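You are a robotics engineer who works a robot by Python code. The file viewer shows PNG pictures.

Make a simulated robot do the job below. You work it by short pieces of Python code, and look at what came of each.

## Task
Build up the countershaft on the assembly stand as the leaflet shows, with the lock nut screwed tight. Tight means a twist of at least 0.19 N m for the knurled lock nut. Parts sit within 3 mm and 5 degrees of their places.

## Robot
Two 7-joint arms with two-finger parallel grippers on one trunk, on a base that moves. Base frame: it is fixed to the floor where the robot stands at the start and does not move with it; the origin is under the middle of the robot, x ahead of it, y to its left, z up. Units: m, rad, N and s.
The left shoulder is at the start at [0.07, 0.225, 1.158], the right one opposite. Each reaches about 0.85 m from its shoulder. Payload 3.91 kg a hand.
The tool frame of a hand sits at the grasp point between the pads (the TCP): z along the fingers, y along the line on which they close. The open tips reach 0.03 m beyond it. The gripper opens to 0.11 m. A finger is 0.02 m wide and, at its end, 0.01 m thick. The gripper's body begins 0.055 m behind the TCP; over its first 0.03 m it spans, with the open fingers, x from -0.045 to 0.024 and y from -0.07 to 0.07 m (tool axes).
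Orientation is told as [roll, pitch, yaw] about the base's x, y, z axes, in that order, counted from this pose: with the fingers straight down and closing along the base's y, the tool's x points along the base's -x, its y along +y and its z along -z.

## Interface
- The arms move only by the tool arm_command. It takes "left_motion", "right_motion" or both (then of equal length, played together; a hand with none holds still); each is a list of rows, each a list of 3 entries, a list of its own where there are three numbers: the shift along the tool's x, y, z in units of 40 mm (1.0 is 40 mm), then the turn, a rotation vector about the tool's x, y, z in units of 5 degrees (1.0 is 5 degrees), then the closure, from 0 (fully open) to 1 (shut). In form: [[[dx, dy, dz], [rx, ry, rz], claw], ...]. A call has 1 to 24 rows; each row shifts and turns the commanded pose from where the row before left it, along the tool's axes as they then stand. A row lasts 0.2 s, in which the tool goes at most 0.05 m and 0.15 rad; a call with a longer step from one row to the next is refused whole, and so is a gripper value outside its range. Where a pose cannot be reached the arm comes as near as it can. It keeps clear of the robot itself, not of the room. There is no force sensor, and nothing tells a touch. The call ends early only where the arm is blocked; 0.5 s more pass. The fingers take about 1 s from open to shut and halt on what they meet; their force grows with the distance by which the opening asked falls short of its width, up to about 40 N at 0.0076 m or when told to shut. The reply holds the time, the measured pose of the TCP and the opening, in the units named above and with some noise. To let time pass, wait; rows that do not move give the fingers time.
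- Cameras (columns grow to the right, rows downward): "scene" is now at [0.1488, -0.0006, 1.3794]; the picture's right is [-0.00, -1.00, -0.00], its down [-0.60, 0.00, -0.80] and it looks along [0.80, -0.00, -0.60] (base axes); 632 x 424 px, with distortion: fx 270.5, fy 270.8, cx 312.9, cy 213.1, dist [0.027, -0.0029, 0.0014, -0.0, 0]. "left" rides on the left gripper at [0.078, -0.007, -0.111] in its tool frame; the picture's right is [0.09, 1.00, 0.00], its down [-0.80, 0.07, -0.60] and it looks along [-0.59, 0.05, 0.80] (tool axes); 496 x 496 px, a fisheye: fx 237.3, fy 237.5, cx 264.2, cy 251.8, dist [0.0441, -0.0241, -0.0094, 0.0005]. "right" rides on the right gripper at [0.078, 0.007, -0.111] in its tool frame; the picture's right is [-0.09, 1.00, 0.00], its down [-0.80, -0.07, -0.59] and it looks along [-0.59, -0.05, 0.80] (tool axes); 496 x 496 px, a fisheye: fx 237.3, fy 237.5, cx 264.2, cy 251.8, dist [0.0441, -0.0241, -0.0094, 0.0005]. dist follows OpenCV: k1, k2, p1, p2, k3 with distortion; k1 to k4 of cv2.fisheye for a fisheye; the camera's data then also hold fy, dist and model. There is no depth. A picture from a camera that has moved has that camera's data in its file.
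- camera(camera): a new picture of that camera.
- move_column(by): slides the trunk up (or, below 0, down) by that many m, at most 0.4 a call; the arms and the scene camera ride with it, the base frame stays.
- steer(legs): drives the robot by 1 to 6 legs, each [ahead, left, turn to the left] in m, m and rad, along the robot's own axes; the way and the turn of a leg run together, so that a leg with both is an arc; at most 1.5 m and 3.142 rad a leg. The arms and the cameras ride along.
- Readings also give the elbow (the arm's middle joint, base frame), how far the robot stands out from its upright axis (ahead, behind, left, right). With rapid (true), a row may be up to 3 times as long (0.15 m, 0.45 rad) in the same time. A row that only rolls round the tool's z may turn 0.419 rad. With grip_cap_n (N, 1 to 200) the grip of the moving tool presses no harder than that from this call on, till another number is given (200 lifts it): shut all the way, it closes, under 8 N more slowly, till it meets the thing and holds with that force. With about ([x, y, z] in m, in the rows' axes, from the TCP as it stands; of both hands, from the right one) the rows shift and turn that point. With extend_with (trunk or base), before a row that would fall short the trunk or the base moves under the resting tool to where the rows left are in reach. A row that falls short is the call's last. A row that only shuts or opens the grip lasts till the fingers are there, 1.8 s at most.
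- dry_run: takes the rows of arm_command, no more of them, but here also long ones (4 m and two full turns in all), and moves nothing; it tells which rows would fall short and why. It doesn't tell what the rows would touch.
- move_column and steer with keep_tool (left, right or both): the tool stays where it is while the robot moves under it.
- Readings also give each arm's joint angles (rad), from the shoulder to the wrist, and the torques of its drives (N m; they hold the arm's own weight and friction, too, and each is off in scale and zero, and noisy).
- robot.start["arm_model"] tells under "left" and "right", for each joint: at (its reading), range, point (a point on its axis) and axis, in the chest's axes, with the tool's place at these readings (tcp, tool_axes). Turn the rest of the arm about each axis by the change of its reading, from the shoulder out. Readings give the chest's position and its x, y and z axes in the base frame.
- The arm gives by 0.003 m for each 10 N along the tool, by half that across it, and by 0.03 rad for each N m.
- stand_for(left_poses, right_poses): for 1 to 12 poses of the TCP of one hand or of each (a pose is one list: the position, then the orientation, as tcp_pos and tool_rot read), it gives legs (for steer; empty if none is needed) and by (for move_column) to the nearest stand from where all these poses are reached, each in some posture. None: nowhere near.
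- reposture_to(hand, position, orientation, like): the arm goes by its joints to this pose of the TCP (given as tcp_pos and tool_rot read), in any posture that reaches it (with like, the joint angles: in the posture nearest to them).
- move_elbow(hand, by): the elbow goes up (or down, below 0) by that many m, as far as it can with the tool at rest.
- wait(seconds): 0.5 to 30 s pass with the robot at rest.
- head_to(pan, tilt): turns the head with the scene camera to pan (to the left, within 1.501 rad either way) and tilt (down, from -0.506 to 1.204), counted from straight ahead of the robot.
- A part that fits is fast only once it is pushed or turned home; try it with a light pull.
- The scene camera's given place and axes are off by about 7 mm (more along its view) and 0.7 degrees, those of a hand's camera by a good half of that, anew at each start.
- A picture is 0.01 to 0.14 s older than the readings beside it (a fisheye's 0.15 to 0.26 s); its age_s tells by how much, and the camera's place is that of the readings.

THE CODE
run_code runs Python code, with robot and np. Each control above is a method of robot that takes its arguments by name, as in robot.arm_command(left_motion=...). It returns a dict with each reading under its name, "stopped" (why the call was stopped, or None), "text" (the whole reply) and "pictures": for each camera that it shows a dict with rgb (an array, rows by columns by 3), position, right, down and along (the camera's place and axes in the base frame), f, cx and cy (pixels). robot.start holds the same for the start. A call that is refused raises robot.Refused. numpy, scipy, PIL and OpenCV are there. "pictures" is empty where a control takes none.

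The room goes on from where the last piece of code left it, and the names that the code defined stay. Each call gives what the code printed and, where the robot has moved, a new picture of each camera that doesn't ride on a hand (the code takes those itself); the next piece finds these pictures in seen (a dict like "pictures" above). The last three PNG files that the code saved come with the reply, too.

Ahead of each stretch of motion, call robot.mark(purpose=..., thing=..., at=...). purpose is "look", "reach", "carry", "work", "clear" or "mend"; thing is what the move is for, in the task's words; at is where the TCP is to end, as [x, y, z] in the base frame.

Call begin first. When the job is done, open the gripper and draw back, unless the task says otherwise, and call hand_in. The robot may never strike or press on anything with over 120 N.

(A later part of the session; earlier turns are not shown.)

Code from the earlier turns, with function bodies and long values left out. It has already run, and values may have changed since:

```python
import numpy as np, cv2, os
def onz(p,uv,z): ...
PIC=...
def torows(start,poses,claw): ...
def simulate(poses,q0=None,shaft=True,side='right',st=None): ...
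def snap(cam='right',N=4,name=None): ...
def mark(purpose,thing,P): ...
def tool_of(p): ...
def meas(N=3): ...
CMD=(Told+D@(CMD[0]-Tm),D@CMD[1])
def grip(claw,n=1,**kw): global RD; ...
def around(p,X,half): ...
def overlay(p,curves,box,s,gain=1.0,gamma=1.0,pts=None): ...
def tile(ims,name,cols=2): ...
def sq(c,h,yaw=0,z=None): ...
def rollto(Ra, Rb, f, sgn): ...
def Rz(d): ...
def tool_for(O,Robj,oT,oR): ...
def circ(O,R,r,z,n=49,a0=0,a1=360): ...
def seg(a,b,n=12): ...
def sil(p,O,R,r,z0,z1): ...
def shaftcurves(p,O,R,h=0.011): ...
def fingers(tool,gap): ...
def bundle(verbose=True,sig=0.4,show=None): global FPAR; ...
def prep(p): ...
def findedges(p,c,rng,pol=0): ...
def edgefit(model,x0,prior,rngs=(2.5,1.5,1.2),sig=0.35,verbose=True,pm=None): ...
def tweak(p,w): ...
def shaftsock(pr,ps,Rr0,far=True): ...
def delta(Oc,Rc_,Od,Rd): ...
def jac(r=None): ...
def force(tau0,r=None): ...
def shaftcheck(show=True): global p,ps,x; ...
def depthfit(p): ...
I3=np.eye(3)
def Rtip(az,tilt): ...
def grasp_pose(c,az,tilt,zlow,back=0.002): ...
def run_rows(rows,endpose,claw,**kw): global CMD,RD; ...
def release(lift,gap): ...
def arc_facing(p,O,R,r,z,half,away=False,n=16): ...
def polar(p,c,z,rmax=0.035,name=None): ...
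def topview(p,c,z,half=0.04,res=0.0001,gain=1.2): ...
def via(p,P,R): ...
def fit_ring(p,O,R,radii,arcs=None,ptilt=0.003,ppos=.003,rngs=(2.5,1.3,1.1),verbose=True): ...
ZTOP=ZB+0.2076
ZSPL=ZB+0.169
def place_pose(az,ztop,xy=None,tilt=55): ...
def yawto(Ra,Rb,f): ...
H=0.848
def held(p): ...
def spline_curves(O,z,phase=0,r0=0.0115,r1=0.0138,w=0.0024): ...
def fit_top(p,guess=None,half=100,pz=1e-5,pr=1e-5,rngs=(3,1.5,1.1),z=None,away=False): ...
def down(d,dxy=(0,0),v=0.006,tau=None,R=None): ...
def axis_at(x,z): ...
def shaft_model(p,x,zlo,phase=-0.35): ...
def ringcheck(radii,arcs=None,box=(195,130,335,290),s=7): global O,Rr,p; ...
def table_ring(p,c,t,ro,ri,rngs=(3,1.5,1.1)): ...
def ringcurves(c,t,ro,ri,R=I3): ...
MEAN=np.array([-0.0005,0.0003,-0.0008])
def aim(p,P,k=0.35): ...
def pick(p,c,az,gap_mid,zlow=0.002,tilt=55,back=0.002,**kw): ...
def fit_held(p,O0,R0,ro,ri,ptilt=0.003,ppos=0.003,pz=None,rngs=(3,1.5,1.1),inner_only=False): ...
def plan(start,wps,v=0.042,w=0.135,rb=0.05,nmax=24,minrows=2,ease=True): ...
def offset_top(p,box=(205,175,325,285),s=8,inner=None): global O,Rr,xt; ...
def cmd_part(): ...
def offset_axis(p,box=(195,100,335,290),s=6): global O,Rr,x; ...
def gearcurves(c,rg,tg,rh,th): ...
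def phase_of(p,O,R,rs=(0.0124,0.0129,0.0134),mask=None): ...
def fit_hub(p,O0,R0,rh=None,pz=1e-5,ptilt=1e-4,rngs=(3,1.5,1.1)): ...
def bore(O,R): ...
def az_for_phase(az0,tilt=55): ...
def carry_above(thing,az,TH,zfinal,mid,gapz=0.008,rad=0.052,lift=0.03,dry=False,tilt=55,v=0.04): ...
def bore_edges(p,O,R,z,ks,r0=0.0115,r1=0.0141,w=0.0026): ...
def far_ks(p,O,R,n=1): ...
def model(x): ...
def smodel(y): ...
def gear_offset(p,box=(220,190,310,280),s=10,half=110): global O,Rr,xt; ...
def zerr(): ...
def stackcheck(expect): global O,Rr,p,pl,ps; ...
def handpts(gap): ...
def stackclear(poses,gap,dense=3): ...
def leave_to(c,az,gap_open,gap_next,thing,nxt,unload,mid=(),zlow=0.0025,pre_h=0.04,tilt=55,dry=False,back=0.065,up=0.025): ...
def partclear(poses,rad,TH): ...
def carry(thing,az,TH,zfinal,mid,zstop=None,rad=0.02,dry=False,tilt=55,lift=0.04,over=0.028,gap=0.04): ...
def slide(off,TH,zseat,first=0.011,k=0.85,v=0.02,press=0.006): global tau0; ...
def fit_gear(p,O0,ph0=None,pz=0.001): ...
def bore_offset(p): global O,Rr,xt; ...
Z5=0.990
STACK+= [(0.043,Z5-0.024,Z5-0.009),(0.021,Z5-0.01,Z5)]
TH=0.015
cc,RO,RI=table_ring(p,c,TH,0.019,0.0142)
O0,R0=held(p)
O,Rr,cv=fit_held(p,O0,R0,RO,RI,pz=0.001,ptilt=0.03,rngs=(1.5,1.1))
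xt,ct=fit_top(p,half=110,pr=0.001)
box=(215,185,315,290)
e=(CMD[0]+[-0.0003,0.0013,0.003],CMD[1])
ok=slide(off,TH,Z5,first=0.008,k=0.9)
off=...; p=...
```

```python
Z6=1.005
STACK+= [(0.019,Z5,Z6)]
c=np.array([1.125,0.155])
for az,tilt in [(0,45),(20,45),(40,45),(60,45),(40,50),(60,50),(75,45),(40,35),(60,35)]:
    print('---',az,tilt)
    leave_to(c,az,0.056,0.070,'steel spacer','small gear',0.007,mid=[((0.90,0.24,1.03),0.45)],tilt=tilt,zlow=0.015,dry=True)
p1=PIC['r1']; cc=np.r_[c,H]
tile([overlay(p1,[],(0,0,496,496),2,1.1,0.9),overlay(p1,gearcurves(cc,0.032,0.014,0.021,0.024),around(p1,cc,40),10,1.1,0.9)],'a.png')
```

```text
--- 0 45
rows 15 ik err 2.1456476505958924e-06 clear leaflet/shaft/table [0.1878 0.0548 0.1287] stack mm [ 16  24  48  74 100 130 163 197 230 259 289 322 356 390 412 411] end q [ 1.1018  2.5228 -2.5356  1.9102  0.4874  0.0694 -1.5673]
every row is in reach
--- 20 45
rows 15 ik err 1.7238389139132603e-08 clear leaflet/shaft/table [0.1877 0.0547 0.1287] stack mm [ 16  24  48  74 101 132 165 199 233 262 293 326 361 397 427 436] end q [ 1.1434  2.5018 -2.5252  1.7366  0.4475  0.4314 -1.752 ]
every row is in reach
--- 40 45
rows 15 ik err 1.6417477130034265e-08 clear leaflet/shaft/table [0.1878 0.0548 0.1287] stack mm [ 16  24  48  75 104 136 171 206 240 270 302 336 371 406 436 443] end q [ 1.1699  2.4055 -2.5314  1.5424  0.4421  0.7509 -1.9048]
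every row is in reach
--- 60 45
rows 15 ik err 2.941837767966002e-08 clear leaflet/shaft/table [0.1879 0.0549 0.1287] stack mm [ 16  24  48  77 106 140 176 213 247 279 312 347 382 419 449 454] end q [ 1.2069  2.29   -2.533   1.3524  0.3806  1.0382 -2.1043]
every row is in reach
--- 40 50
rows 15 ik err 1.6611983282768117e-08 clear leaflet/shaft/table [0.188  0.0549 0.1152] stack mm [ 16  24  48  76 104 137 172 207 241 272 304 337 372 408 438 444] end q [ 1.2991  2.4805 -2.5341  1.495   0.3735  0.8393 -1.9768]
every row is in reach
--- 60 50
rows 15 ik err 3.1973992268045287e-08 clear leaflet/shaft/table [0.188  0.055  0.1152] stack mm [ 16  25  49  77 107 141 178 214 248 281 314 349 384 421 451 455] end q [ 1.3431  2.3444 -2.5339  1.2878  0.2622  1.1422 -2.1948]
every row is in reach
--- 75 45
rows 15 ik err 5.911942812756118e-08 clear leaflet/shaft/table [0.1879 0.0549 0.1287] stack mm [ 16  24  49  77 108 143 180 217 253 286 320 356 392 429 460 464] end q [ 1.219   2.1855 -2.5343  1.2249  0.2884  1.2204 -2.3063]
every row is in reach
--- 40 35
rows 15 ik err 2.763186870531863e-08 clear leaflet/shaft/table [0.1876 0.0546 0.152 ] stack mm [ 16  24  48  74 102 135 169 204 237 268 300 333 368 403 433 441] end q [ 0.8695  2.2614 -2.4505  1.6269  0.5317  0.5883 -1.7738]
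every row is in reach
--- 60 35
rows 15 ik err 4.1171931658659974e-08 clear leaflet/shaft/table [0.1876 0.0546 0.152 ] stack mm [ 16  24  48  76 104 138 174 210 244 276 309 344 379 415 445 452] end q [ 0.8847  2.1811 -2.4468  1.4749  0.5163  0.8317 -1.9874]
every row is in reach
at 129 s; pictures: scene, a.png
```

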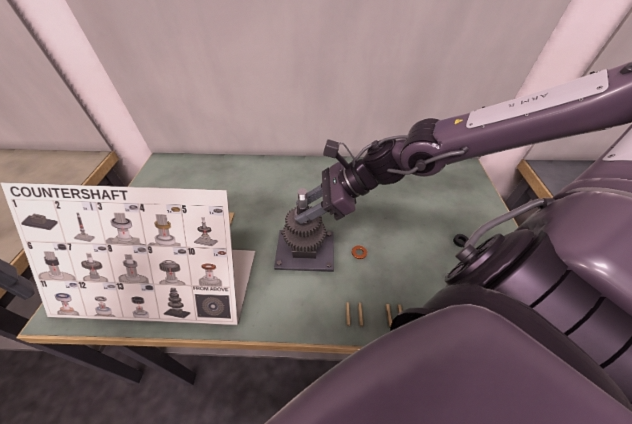

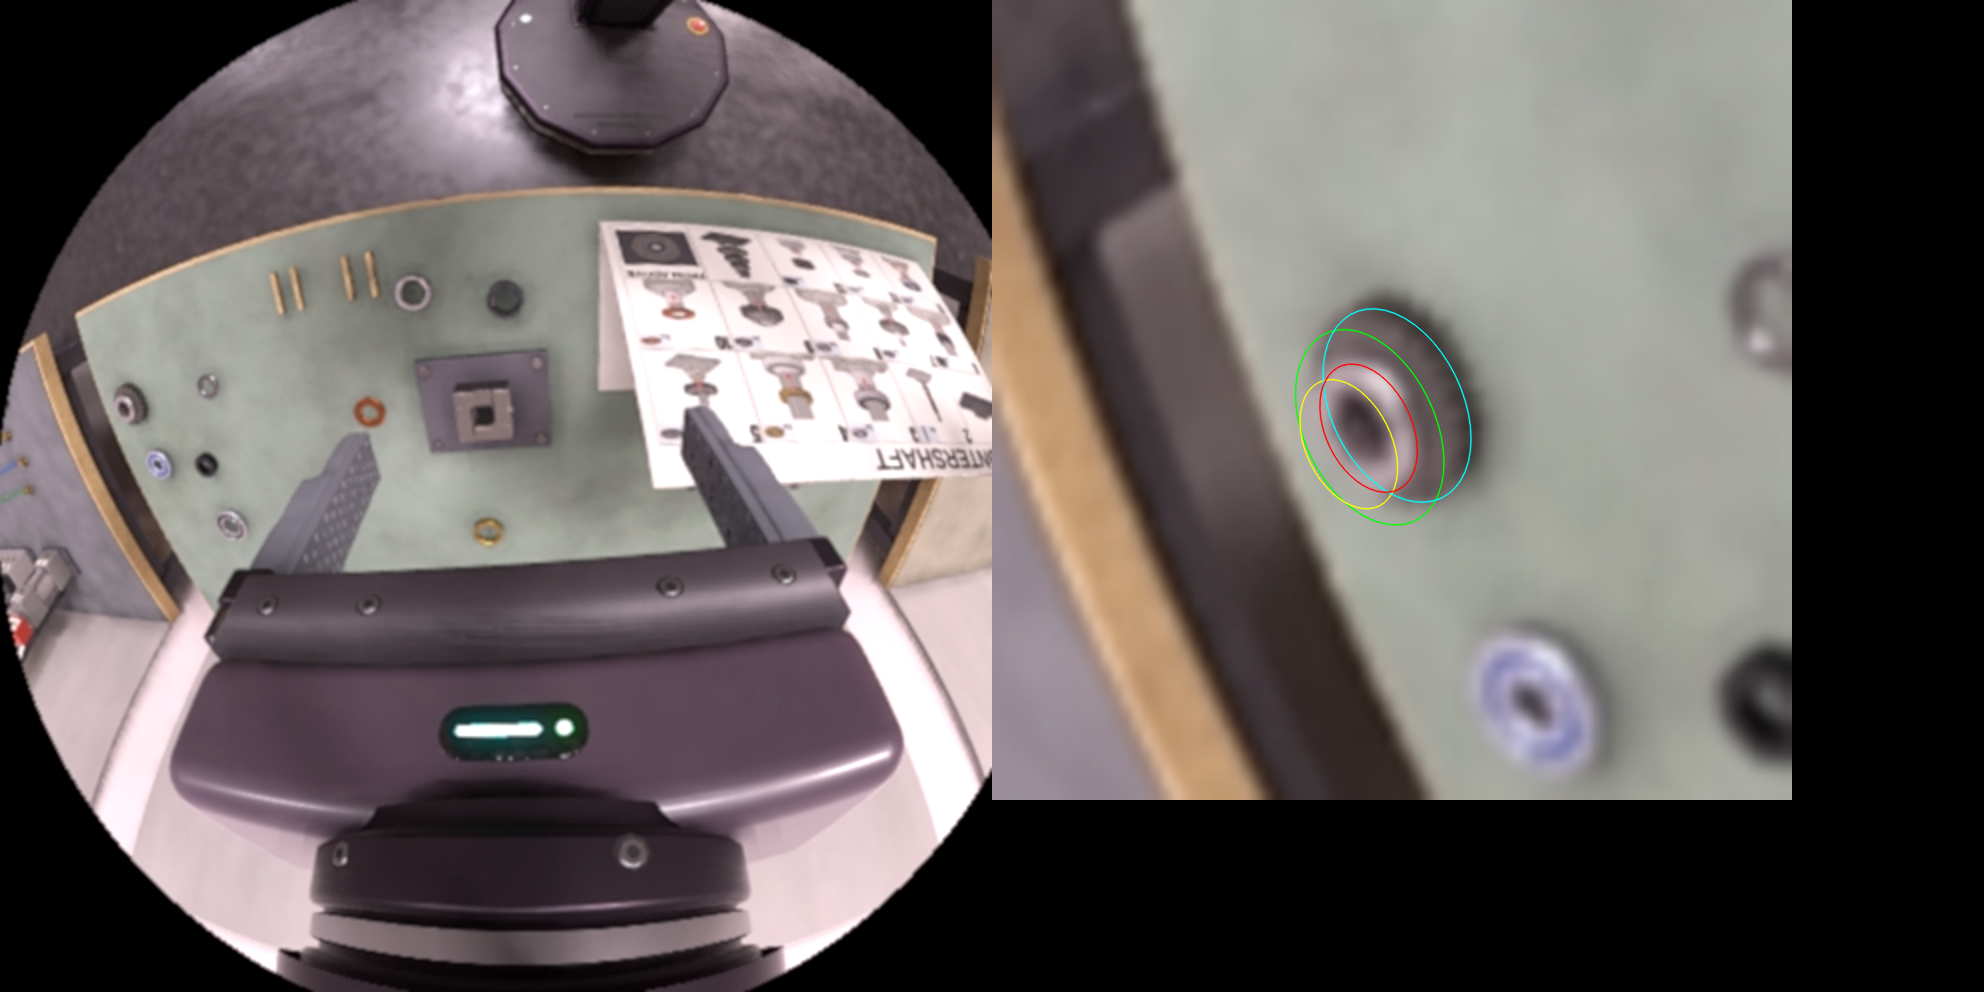

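```python
b=around(p1,cc,40); uv=np.array([b[0]+(1366-992)/10-0.5,b[1]+428/10-0.5]); c=onz(p1,uv,H+0.024); c=np.array(c).ravel(); print(c)
az=30; TILT=50
p=leave_to(c,az,0.056,0.070,'steel spacer','small gear',0.007,mid=[((0.90,0.22,1.03),0.45)],tilt=TILT,zlow=0.015)
if p is not None:
    cc=np.r_[c[:2],H]
    tile([overlay(p,[],(0,0,496,496),2,1.1,0.9),overlay(p,gearcurves(cc,0.032,0.014,0.021,0.024),around(p,cc+[0,0,0.02],55),8,1.1,0.9)],'a.png')
```

```text
[1.1138 0.1516 0.872 ]
rows 15 ik err 0.002842404771596718 clear leaflet/shaft/table [0.1873 0.0543 0.1171] stack mm [ 16  24  47  74 101 133 165 199 232 262 293 325 358 393 423 429] end q [ 1.2505  2.5356 -2.5356  1.6467  0.4077  0.6428 -1.9018]
every row is in reach
t 130.3 stop None T [0.6097 0.2289 1.0213] z [-0.7708 -0.0309 -0.6364] y [-0.0369  0.9993 -0.0038] gap 0.0555 
 q [0.208, 1.986, -0.756, 2.19, -0.07, 0.358, -1.81] tau [6.9, 10.0, 6.29, -0.18, 1.42, -0.07, 0.07] elbow [1.0074 0.096  1.3647] chest z 1.2563
 rows 2 err mm [ 0.  -1.7 -0.7] deg [-0.01  0.25  0.11]
t 134.5 stop None T [1.1272 0.129  0.9391] z [-0.3863  0.6588 -0.6456] y [ 0.8629  0.5054 -0.0006] gap 0.0698 
 q [1.011, 2.484, -2.566, 1.7, 0.719, 0.639, -1.705] tau [-8.94, 6.77, 2.67, -1.4, 1.46, -0.18, 0.06] elbow [ 1.0761 -0.1109  1.3652] chest z 1.2571
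 rows 15 err mm [ 0.3 -0.1 -0.5] deg [-0.2  -0.07  0.36]
r_69 true T [1.1249 0.1298 0.9381] vs cmd mm [-1.9  0.8 -1.5] deg [-0.18  0.01  0.16]
at 134 s; pictures: scene, a.png
```

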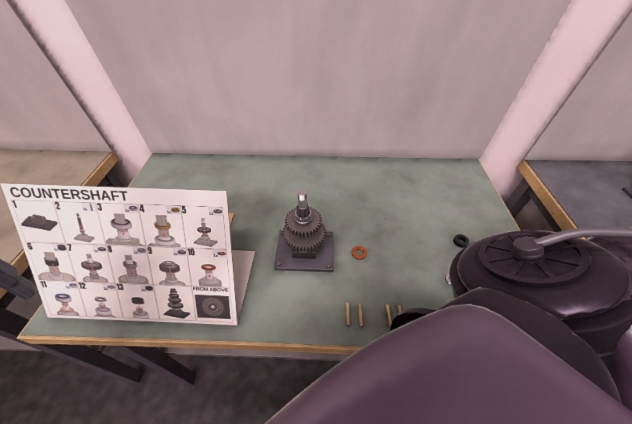

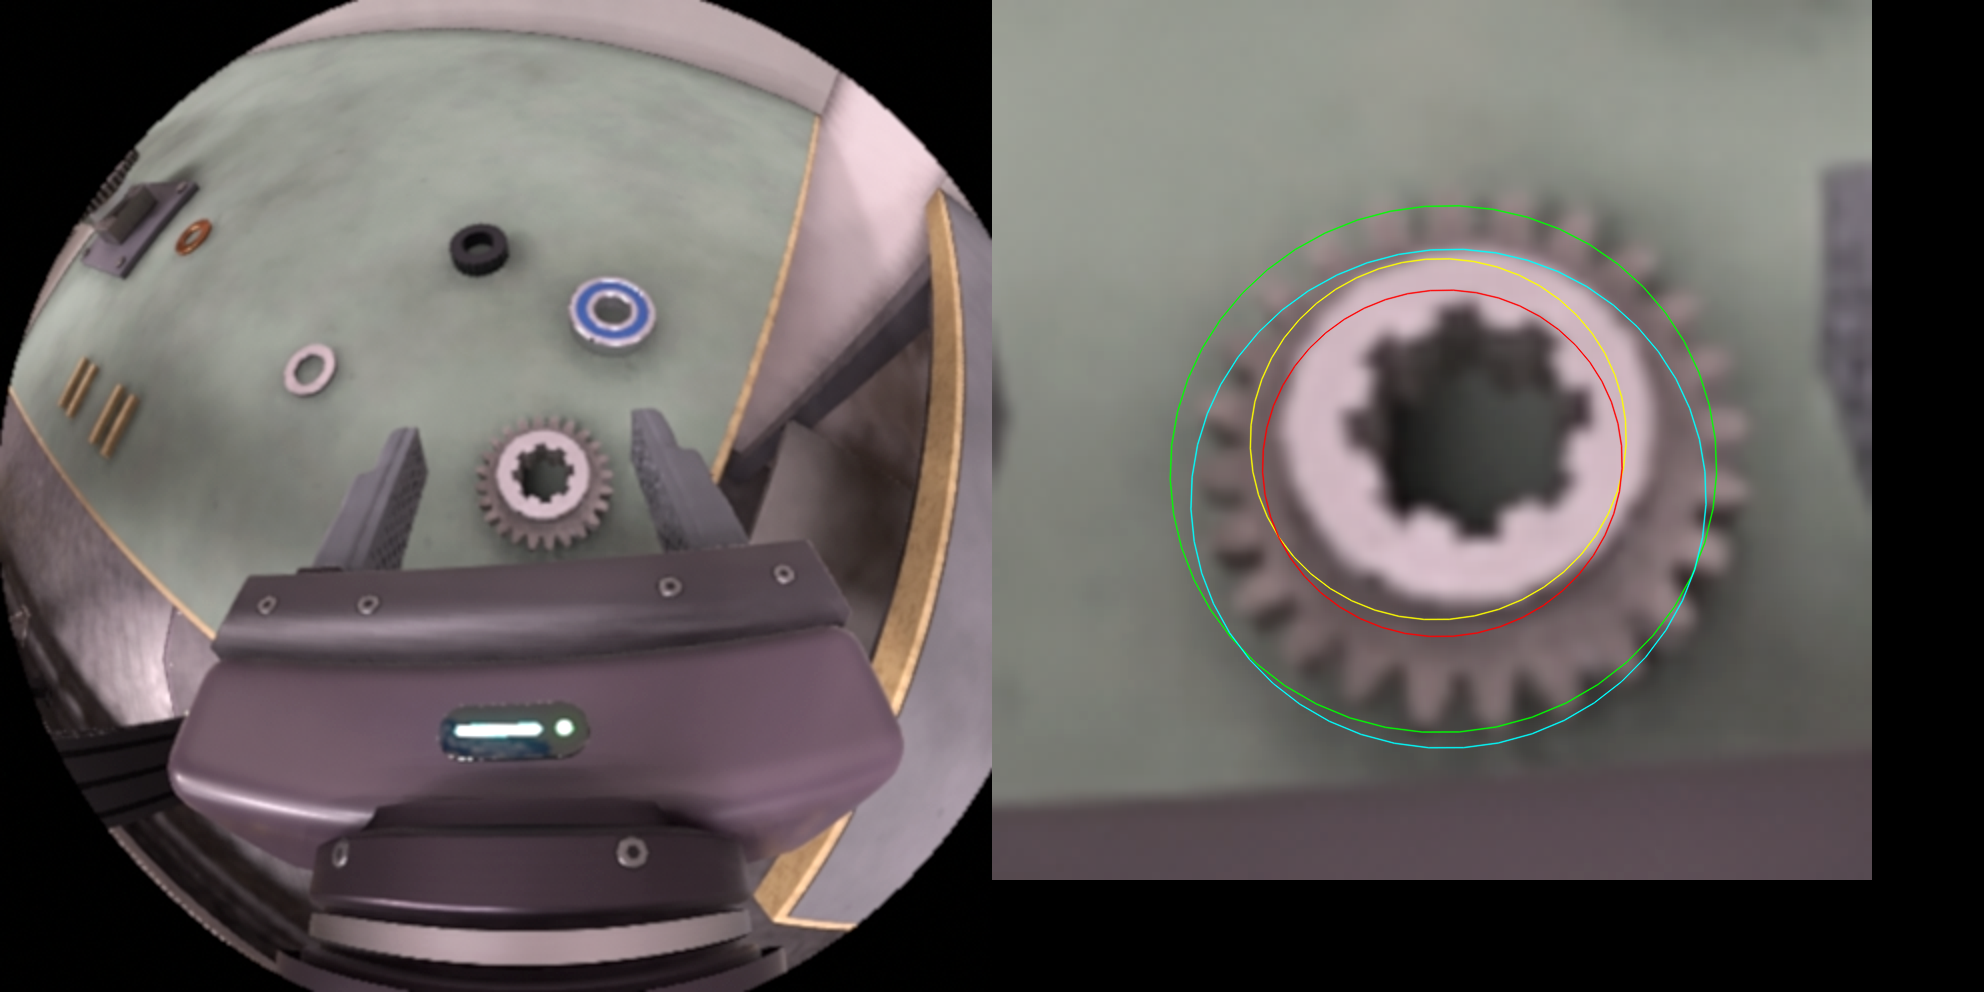

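```python
pparts=p
b=around(p,cc+[0,0,0.02],55); g=np.array(onz(p,np.array([b[0]+(1468-992)/8-.5,b[1]+422/8-.5]),H+0.024)).ravel()
x=fit_hub(p,g,I3); print(x); Og=x[:3]; print(phase_of(p,Og,I3))
pos={}
for nm,uv,h in [('nut',(239.5,122.5),0.014),('blue',(306,155),0.014),('washer',(154.6,184.5),0.003),('copper',(96.5,118.5),0.003)]:
    pos[nm]=np.array(onz(p,np.array(uv),H+h)).ravel(); print(nm,pos[nm])
ps=snap('scene',6); pl=snap('left',6)
tile([overlay(p,[circ(Og,I3,x[3],0)],around(p,Og,40),6,1.1,.9),overlay(p,ringcurves(pos['nut']-[0,0,0.014],0.014,0.017,0.009),around(p,pos['nut'],24),10,1.8,.6),overlay(p,ringcurves(pos['blue']-[0,0,0.014],0.014,0.0235,0.01),around(p,pos['blue'],30),8,1.1,.9),overlay(p,ringcurves(pos['washer']-[0,0,0.003],0.003,0.0185,0.0105),around(p,pos['washer'],24),10,1.1,.9)],'b.png')
tile([overlay(pl,[],(0,115,90,205),10,1.3,0.8),overlay(ps,[],(260,180,350,270),10,1.2,0.85)],'a.png')
```

```text
res -0.00/0.14(40)
[ 1.1162  0.1545  0.872   0.0205 -0.      0.    ]
(np.float64(-13.664722707995134), array([-13.8, -13.4, -13.8, -13.9, -13.4, -14.2, -13.2, -13.7]))
nut [1.018  0.2696 0.862 ]
blue [1.1083 0.256  0.862 ]
washer [0.9595 0.1596 0.851 ]
copper [0.7428 0.229  0.851 ]
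at 134 s; pictures: b.png, a.png
```

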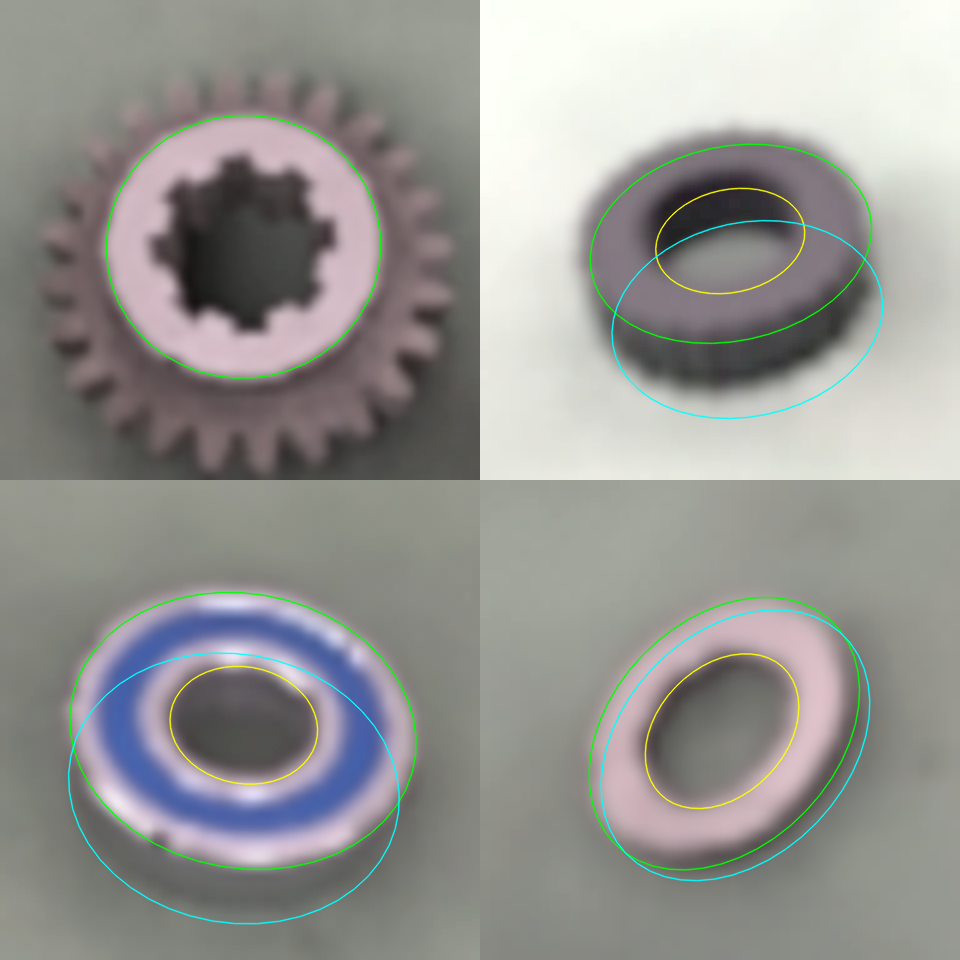

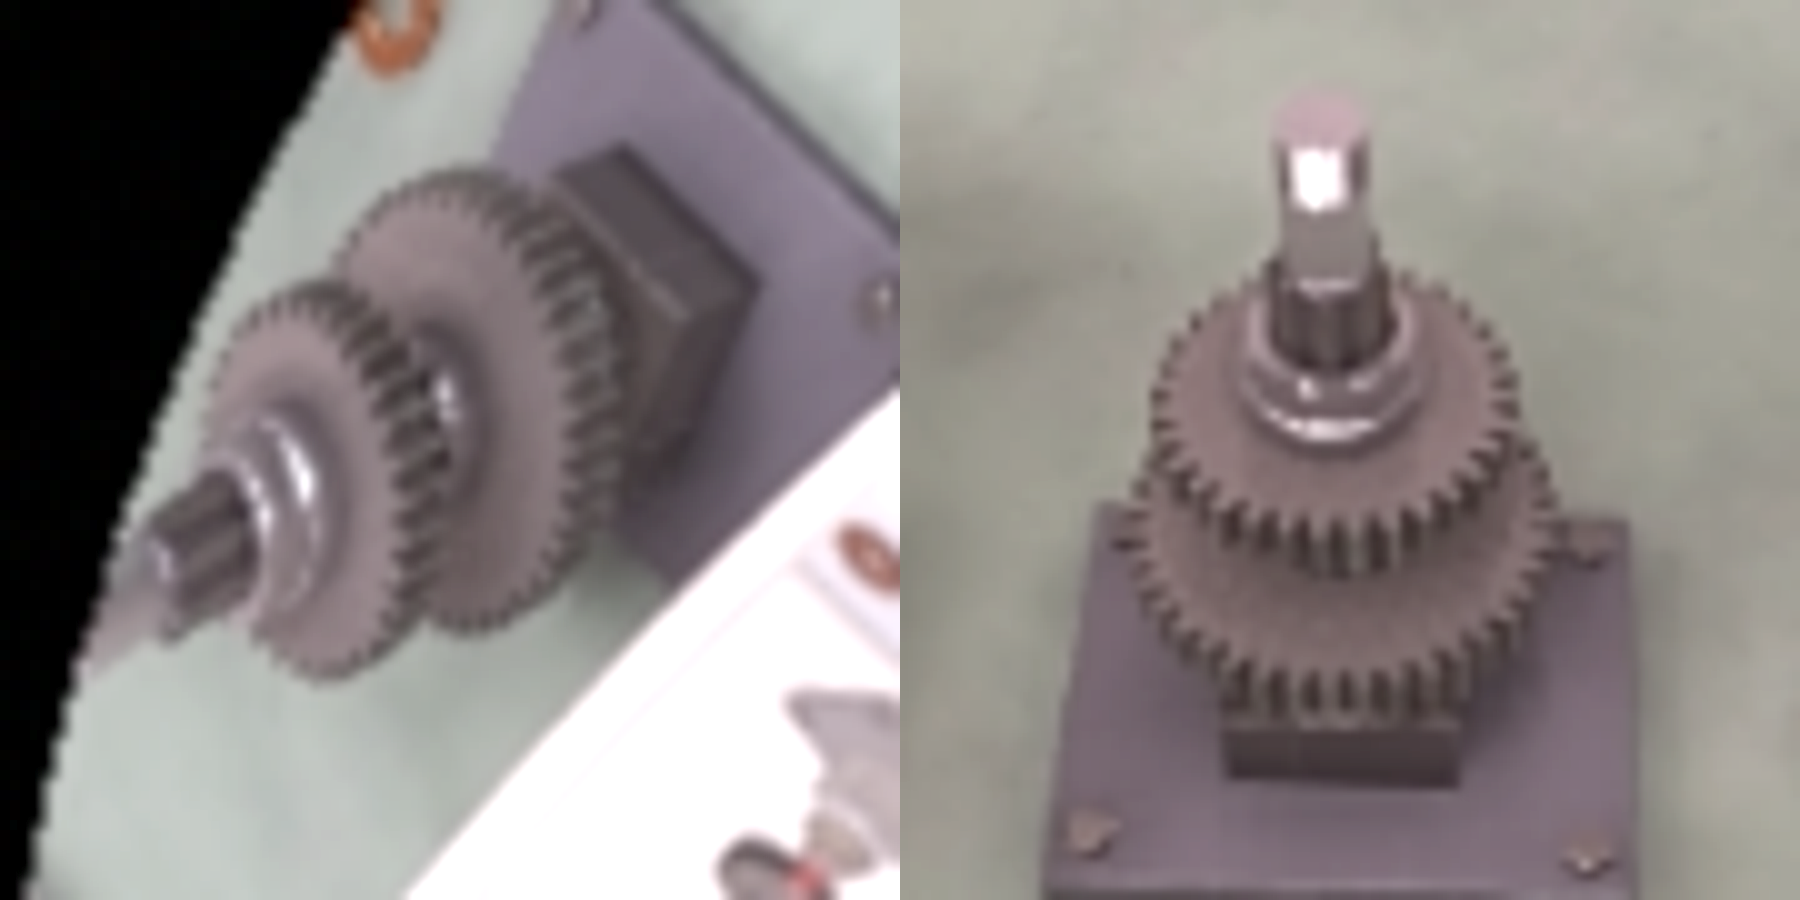

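```python
TH=0.024
p=pick(p,Og,az,0.056,zlow=0.0140,tilt=TILT)
O,Rr,cv=fit_gear(p,Og,pz=0.002); print(O)
tile([overlay(p,cv,around(p,O,55),8,1.1,0.9),overlay(p,[],around(p,O,55),8,1.1,0.9)],'a.png')
```

```text
t 137.2 stop None T [1.1232 0.1403 0.8921] z [-0.3819  0.6613 -0.6456] y [0.8657 0.5006 0.0006] gap 0.0415 
 q [1.25, 2.525, -2.559, 1.627, 0.456, 0.656, -1.878] tau [-9.45, 2.74, 3.16, -1.02, 0.44, -0.39, 0.17] elbow [ 1.0883 -0.1358  1.3138] chest z 1.257
 rows 5 err mm [-1.3 -1.1  2.1] deg [-0.16 -0.14  0.04]
F [-0.  -6.3  5.3  1.2  0.1 -0.5]
r_72 true T [1.123  0.1395 0.8908] vs cmd mm [-1.5 -2.   0.8] deg [-0.08  0.07  0.3 ]
res -0.00/0.19(40)
hub only [1.1153 0.1532 0.8705] -13.791571885434944 bore [  1.1154   0.1531   0.871  -14.0905   0.0207] [0.0001 0.0001 0.0004 0.1756 0.0001]
[1.1154 0.1531 0.871 ]
at 137 s; pictures: scene, a.png
```

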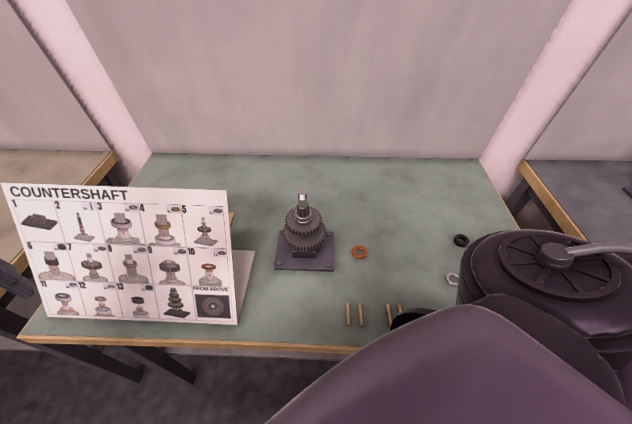

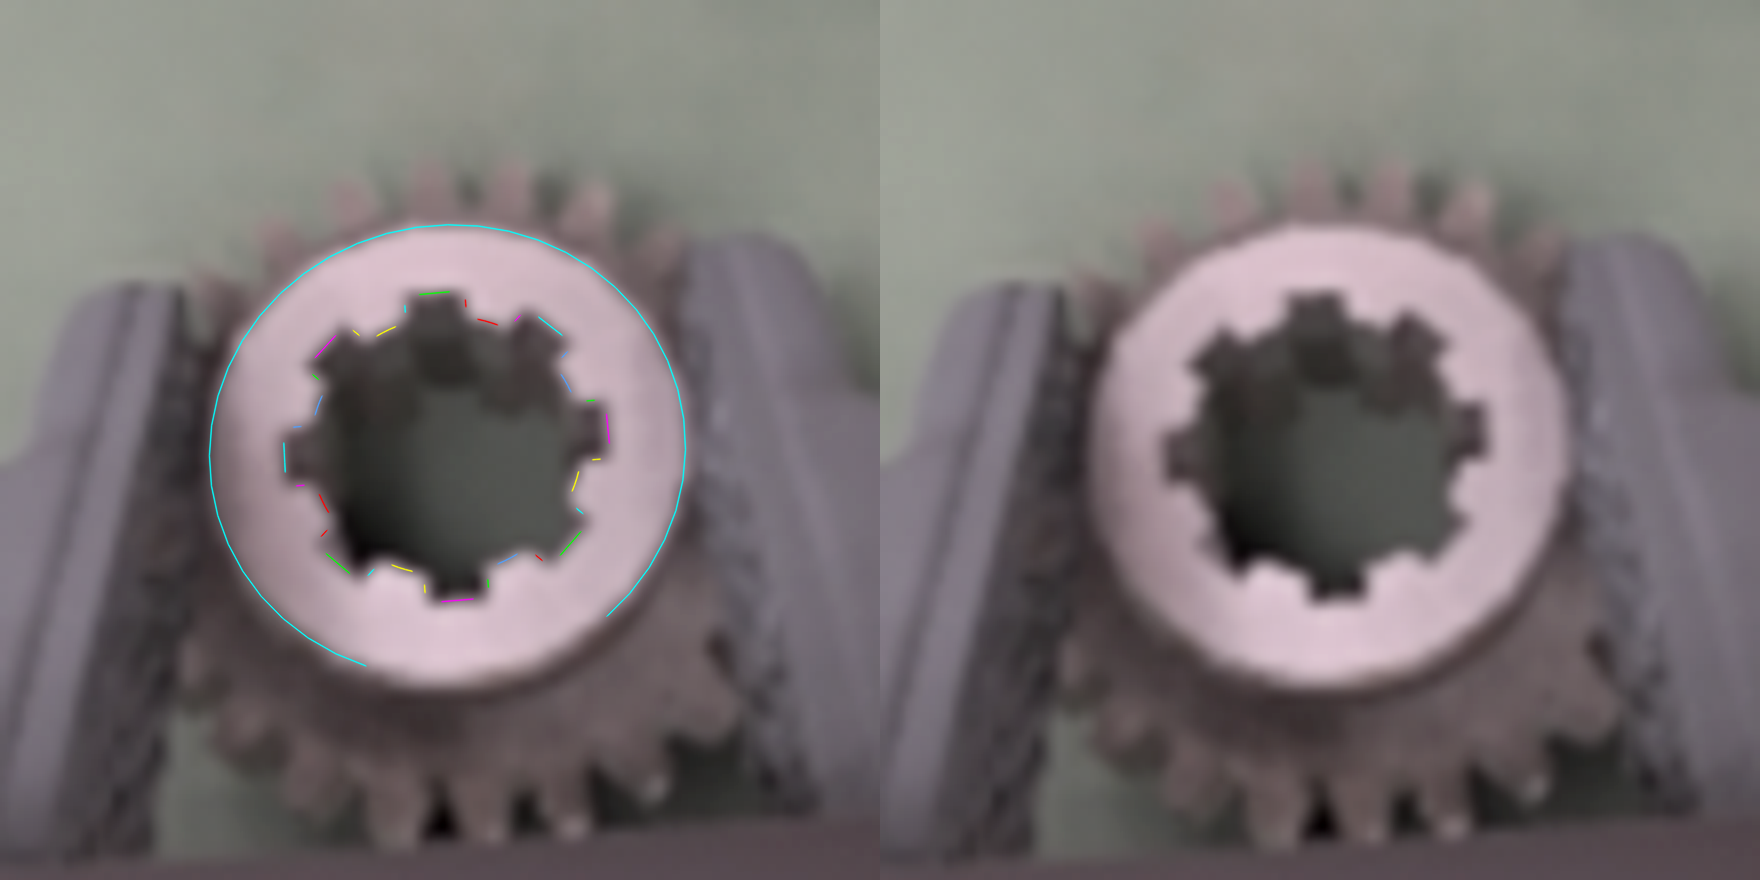

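```python
T,R=p['tool']; HT=R.T@(O-T); HR=R.T@Rr; print(HT)
azp=az_for_phase(88,tilt=TILT); print(azp)
p=carry_above('small gear',azp,TH,Z6+TH,[((0.80,0.225,1.125),0.72)],rad=0.033,tilt=TILT)
if p is not None: off=bore_offset(p)
```

```text
[-0.0051  0.0004  0.0247]
88.79304367873598
rows 20 ik err 0.01710335156477281 clear [0.1863 0.0819 0.1342] end q [ 1.4898  1.847  -1.3706  2.2406 -0.8023  0.3755 -1.7695]
dist/height [[ 0.527  0.503  0.47   0.437  0.404  0.371  0.338  0.306  0.273  0.241  0.208  0.176  0.144  0.111  0.079  0.046  0.017  0.002  0.001  0.001]
 [-0.203 -0.178 -0.158 -0.138 -0.118 -0.098 -0.078 -0.058 -0.038 -0.018 -0.001  0.01   0.016  0.018  0.02   0.022  0.023  0.02   0.013  0.009]]
right hand would fall short: row 10, 11, 12, 13, 14, 15, 16, 17, 18 (row 10: joint 2, 5 at its end (1 is at the shoulder); short by 0.02 m and 0.035 rad; another posture of the arm reaches the last pose; with extend_with the robot looks for a place from which the rows are in reach) True
at 137 s; pictures: scene
```

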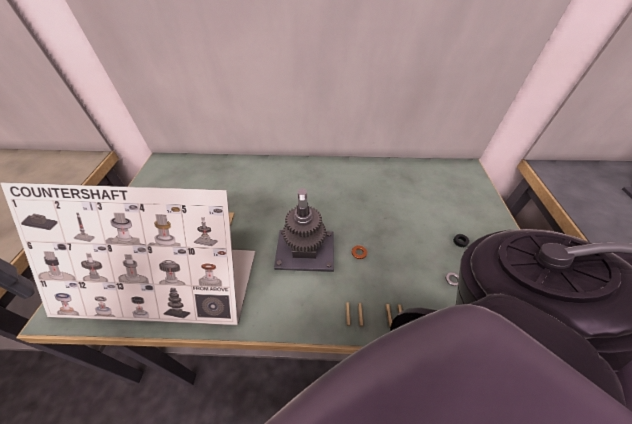

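```python
def trypath(mid,azp,TH,tilt,gapz=0.008,lift=0.03,v=0.04):
    Pe,Rp=place_pose(azp,ZTOP+TH+gapz,tilt=tilt); Pe=Pe-MEAN; Pa=Pe+[0,0,0.016]
    wps=[(CMD[0]+[0,0,lift],CMD[1])]+[(np.array(m[0]),yawto(CMD[1],Rp,m[1])) for m in mid]+[(Pa,Rp,0.034,0.008),(Pe,Rp,0.008)]
    poses=plan(CMD,wps,v=v); sim=simulate(poses)
    t=robot.dry_run(right_motion=torows(CMD,poses,1)[:24])['text']
    print(mid,len(poses),'err %.4f'%sim[:,0].max(),'maxJ2 %.2f J4 %.2f'%(sim[:,5].max(),sim[:,7].max()),np.round(sim[-1,4:],2),t[:110])
print([j['range'] for j in robot.start['arm_model']['right']['joints']] if 'joints' in robot.start['arm_model']['right'] else robot.start['arm_model']['right'].keys())
for mid in [[((0.93,0.24,0.98),0.7),((0.71,0.24,1.125),1.0)],
            [((0.93,0.28,0.98),0.7),((0.71,0.26,1.125),1.0)],
            [((0.90,0.26,0.96),0.9),((0.70,0.25,1.125),1.0)],
            [((0.95,0.30,1.0),0.6),((0.72,0.28,1.125),1.0)],
            [((0.86,0.24,0.98),1.0),((0.69,0.235,1.125),1.0)]]:
    trypath(mid,azp,TH,TILT)
```

```text
dict_keys(['at', 'range', 'point', 'axis', 'slides', 'tcp', 'tool_axes'])
[((0.93, 0.24, 0.98), 0.7), ((0.71, 0.24, 1.125), 1.0)] 19 err 0.0000 maxJ2 2.53 J4 2.27 [ 0.38  2.2  -0.67  2.27 -0.11  0.46 -1.54] every row is in reach
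[((0.93, 0.28, 0.98), 0.7), ((0.71, 0.26, 1.125), 1.0)] 20 err 0.0000 maxJ2 2.53 J4 2.27 [ 0.43  2.16 -0.68  2.27 -0.16  0.46 -1.56] every row is in reach
[((0.9, 0.26, 0.96), 0.9), ((0.7, 0.25, 1.125), 1.0)] 20 err 0.0000 maxJ2 2.53 J4 2.27 [ 0.45  2.15 -0.69  2.27 -0.19  0.46 -1.57] every row is in reach
[((0.95, 0.3, 1.0), 0.6), ((0.72, 0.28, 1.125), 1.0)] 21 err 0.0000 maxJ2 2.53 J4 2.27 [ 0.41  2.18 -0.68  2.27 -0.14  0.46 -1.55] every row is in reach
[((0.86, 0.24, 0.98), 1.0), ((0.69, 0.235, 1.125), 1.0)] 20 err 0.0000 maxJ2 2.53 J4 2.27 [ 0.43  2.17 -0.68  2.27 -0.16  0.46 -1.56] every row is in reach
at 137 s; pictures: scene
```

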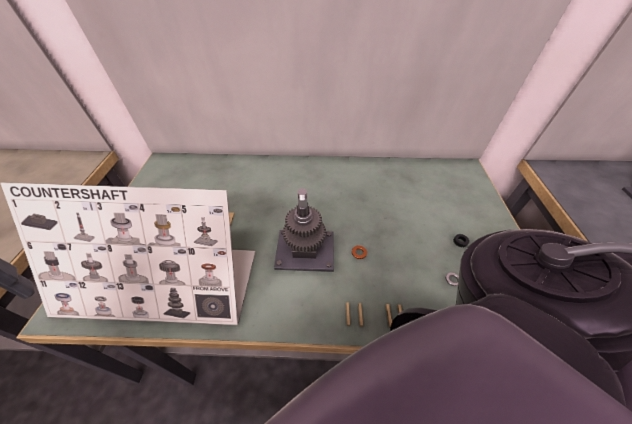

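```python
p=carry_above('small gear',azp,TH,Z6+TH,[((0.93,0.24,0.985),0.7),((0.71,0.24,1.128),1.0)],rad=0.033,tilt=TILT)
if p is not None: off=bore_offset(p)
```

```text
rows 19 ik err 2.5015997411898473e-06 clear [0.1863 0.0819 0.1348] end q [ 0.3741  2.2037 -0.6701  2.2687 -0.0965  0.4628 -1.5391]
dist/height [[ 0.527  0.499  0.462  0.425  0.389  0.354  0.319  0.286  0.252  0.218  0.185  0.151  0.118  0.084  0.051  0.019  0.003  0.001  0.001]
 [-0.202 -0.183 -0.172 -0.161 -0.149 -0.138 -0.123 -0.104 -0.083 -0.061 -0.039 -0.018  0.001  0.014  0.02   0.023  0.02   0.013  0.009]]
every row is in reach True
t 141.4 stop None T [0.6114 0.2286 1.1208] z [-0.7674  0.0163 -0.641 ] y [ 0.0239  0.9997 -0.0032] gap 0.0415 
 q [0.394, 2.232, -0.698, 2.293, -0.072, 0.461, -1.536] tau [6.22, 8.84, 6.88, -2.63, 2.02, -0.2, 0.07] elbow [1.0131 0.038  1.4235] chest z 1.2581
 rows 19 err mm [ 0.  -0.2  0.1] deg [-0.08  0.17 -0.16]
r_73 true T [0.6105 0.2292 1.1198] vs cmd mm [-0.9  0.5 -0.9] deg [-0.06  0.02 -0.03]
[-0.     -0.      0.0668  0.0239]
res -0.04/0.15(24)
[0.5966 0.2304 1.0681 0.01  ] hub z 1.1000353581948248 gear - shaft [-1.7443 -0.5473] phase -0.5626128185696757 axis [0.0004 0.0011 1.    ]
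at 141 s; pictures: scene, a.png
```

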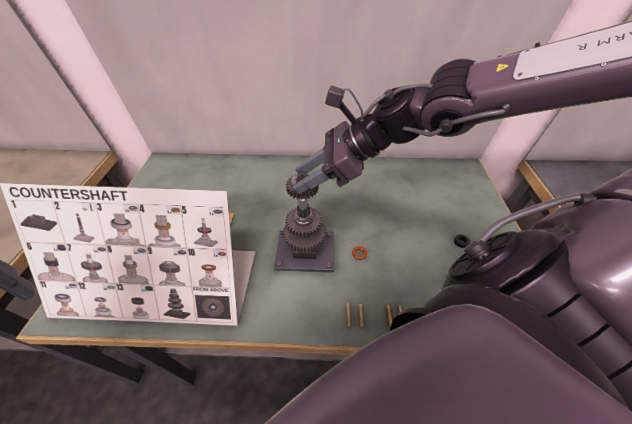

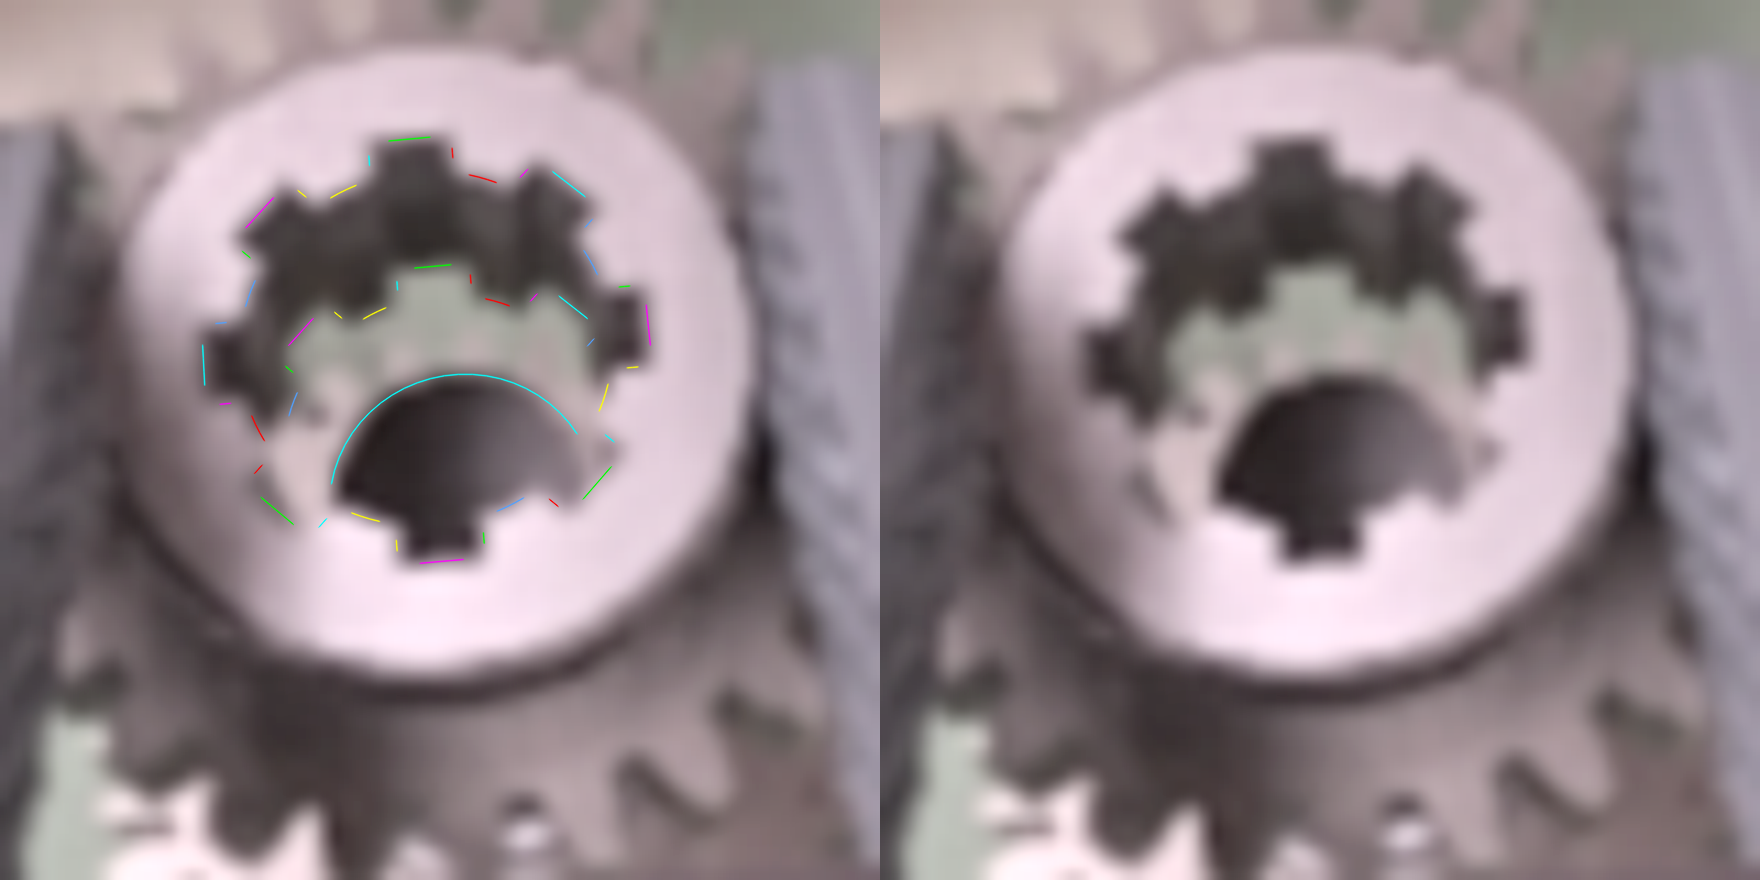

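```python
lag,F=down(0.013,-off*0.65,v=0.005)
if zerr()<0.003 and F[2]<7:
    lag,F=down(0.025,v=0.012)
    p=meas(4); off,ph=gear_offset(p)
else:
    p=meas(4); off=bore_offset(p)
```

```text
t 142.8 stop None T [0.6112 0.2294 1.1077] z [-0.7674  0.0163 -0.641 ] y [ 0.0239  0.9997 -0.0032] gap 0.0415 
 q [0.372, 2.208, -0.716, 2.292, -0.065, 0.436, -1.567] tau [6.43, 8.94, 6.91, -2.24, 2.08, -0.18, 0.08] elbow [1.0074 0.0433 1.4208] chest z 1.2581
 rows 5 err mm [-1.4  0.3  0. ] deg [-0.08  0.17 -0.16]
 lag mm -0.1 F [-0.4  1.2 -0.5 -0.1 -0.   0.1]
t 144.0 stop None T [0.6108 0.2289 1.0822] z [-0.7674  0.0163 -0.641 ] y [ 0.0239  0.9997 -0.0032] gap 0.0415 
 q [0.323, 2.157, -0.737, 2.279, -0.054, 0.391, -1.625] tau [7.33, 9.61, 6.53, -1.2, 2.21, -0.22, 0.06] elbow [1.0082 0.0612 1.4096] chest z 1.2581
 rows 4 err mm [-1.8 -0.2 -0.5] deg [-0.08  0.17 -0.16]
 lag mm -0.5 F [-3.3  4.1 -2.3 -0.4 -0.2  0.5]
r_74 true T [0.6096 0.2302 1.0814] vs cmd mm [-3.   1.1 -1.2] deg [-0.14  0.05 -0.08]
res 0.01/0.23(23)
top [0.5953 0.2303 1.0681 0.01  ] hub z 1.061672366806912 slip [-0.      0.     -0.2161] axis [0.001  0.0025 1.    ] gear-shaft mm [-1.3842  0.5619] phase -0.8982638884542382
at 144 s; pictures: scene, a.png
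```

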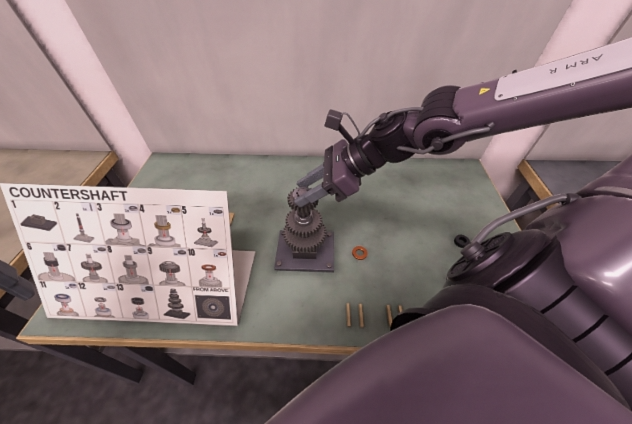

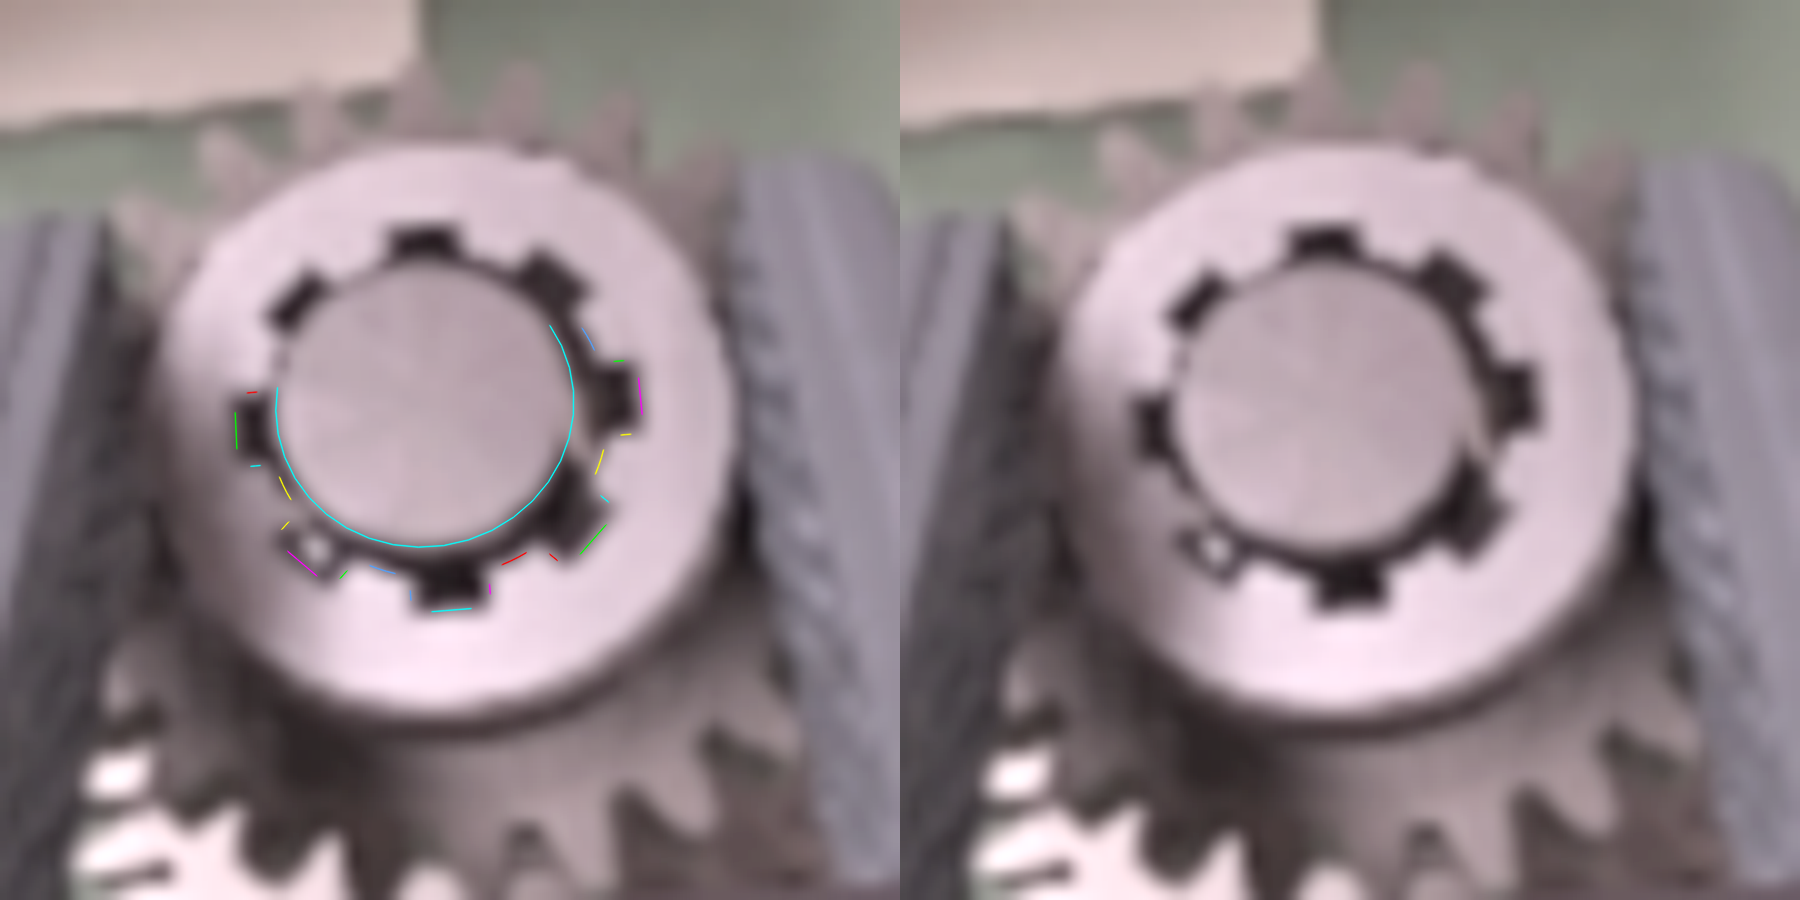

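```python
ok=slide(np.array([off[0],off[1]*0.6]),TH,Z6,first=0.017,k=0.9); print(ok)
if ok: stackcheck(Z6+TH)
else: p=meas(4); off,ph=gear_offset(p)
```

```text
t 145.7 stop None T [0.6112 0.2269 1.0659] z [-0.768   0.0162 -0.6402] y [ 0.0222  0.9998 -0.0013] gap 0.0415 
 q [0.293, 2.121, -0.757, 2.271, -0.042, 0.36, -1.669] tau [6.68, 9.22, 6.07, -0.85, 1.94, 0.01, 0.05] elbow [1.0059 0.0685 1.3998] chest z 1.2581
 rows 7 err mm [-2.6 -1.9  0.2] deg [ 0.03  0.23 -0.07]
 lag mm 0.7 F [ 0.1  0.3  1.5  0.1 -0.  -0.1]
t 146.6 stop None T [0.6114 0.2268 1.051 ] z [-0.768   0.0162 -0.6402] y [ 0.0222  0.9998 -0.0013] gap 0.0415 
 q [0.269, 2.093, -0.773, 2.264, -0.033, 0.337, -1.702] tau [6.65, 9.81, 6.38, 0.04, 1.64, 0.26, 0.08] elbow [1.008  0.0755 1.3938] chest z 1.258
 rows 2 err mm [-2.4 -2.  -1.8] deg [ 0.03  0.23 -0.07]
 lag mm -2.0 F [-1.5  2.6 -2.5 -0.1  0.4  0.1]
t 147.6 stop None T [0.6107 0.2277 1.0479] z [-0.7705  0.019  -0.6371] y [0.0231 0.9997 0.0019] gap 0.0415 
 q [0.255, 2.075, -0.775, 2.253, -0.028, 0.33, -1.717] tau [2.73, 8.55, 2.84, 0.03, -0.1, -0.04, -0.02] elbow [1.0084 0.083  1.3904] chest z 1.2571
 rows 4 err mm [-3.1 -1.1  5.1] deg [ 0.22  0.45 -0.11]
 lag mm 6.9 F [ 1.2 -1.3 12.5 -0.  -0.4 -0.1]
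True
r_75 true T [0.6109 0.2289 1.0464] vs cmd mm [-2.9  0.1  3.6] deg [ 0.18  0.5  -0.02]
part top [0.5951 0.2296 1.0267] expected 1.029
at 148 s; pictures: scene, a.png
```

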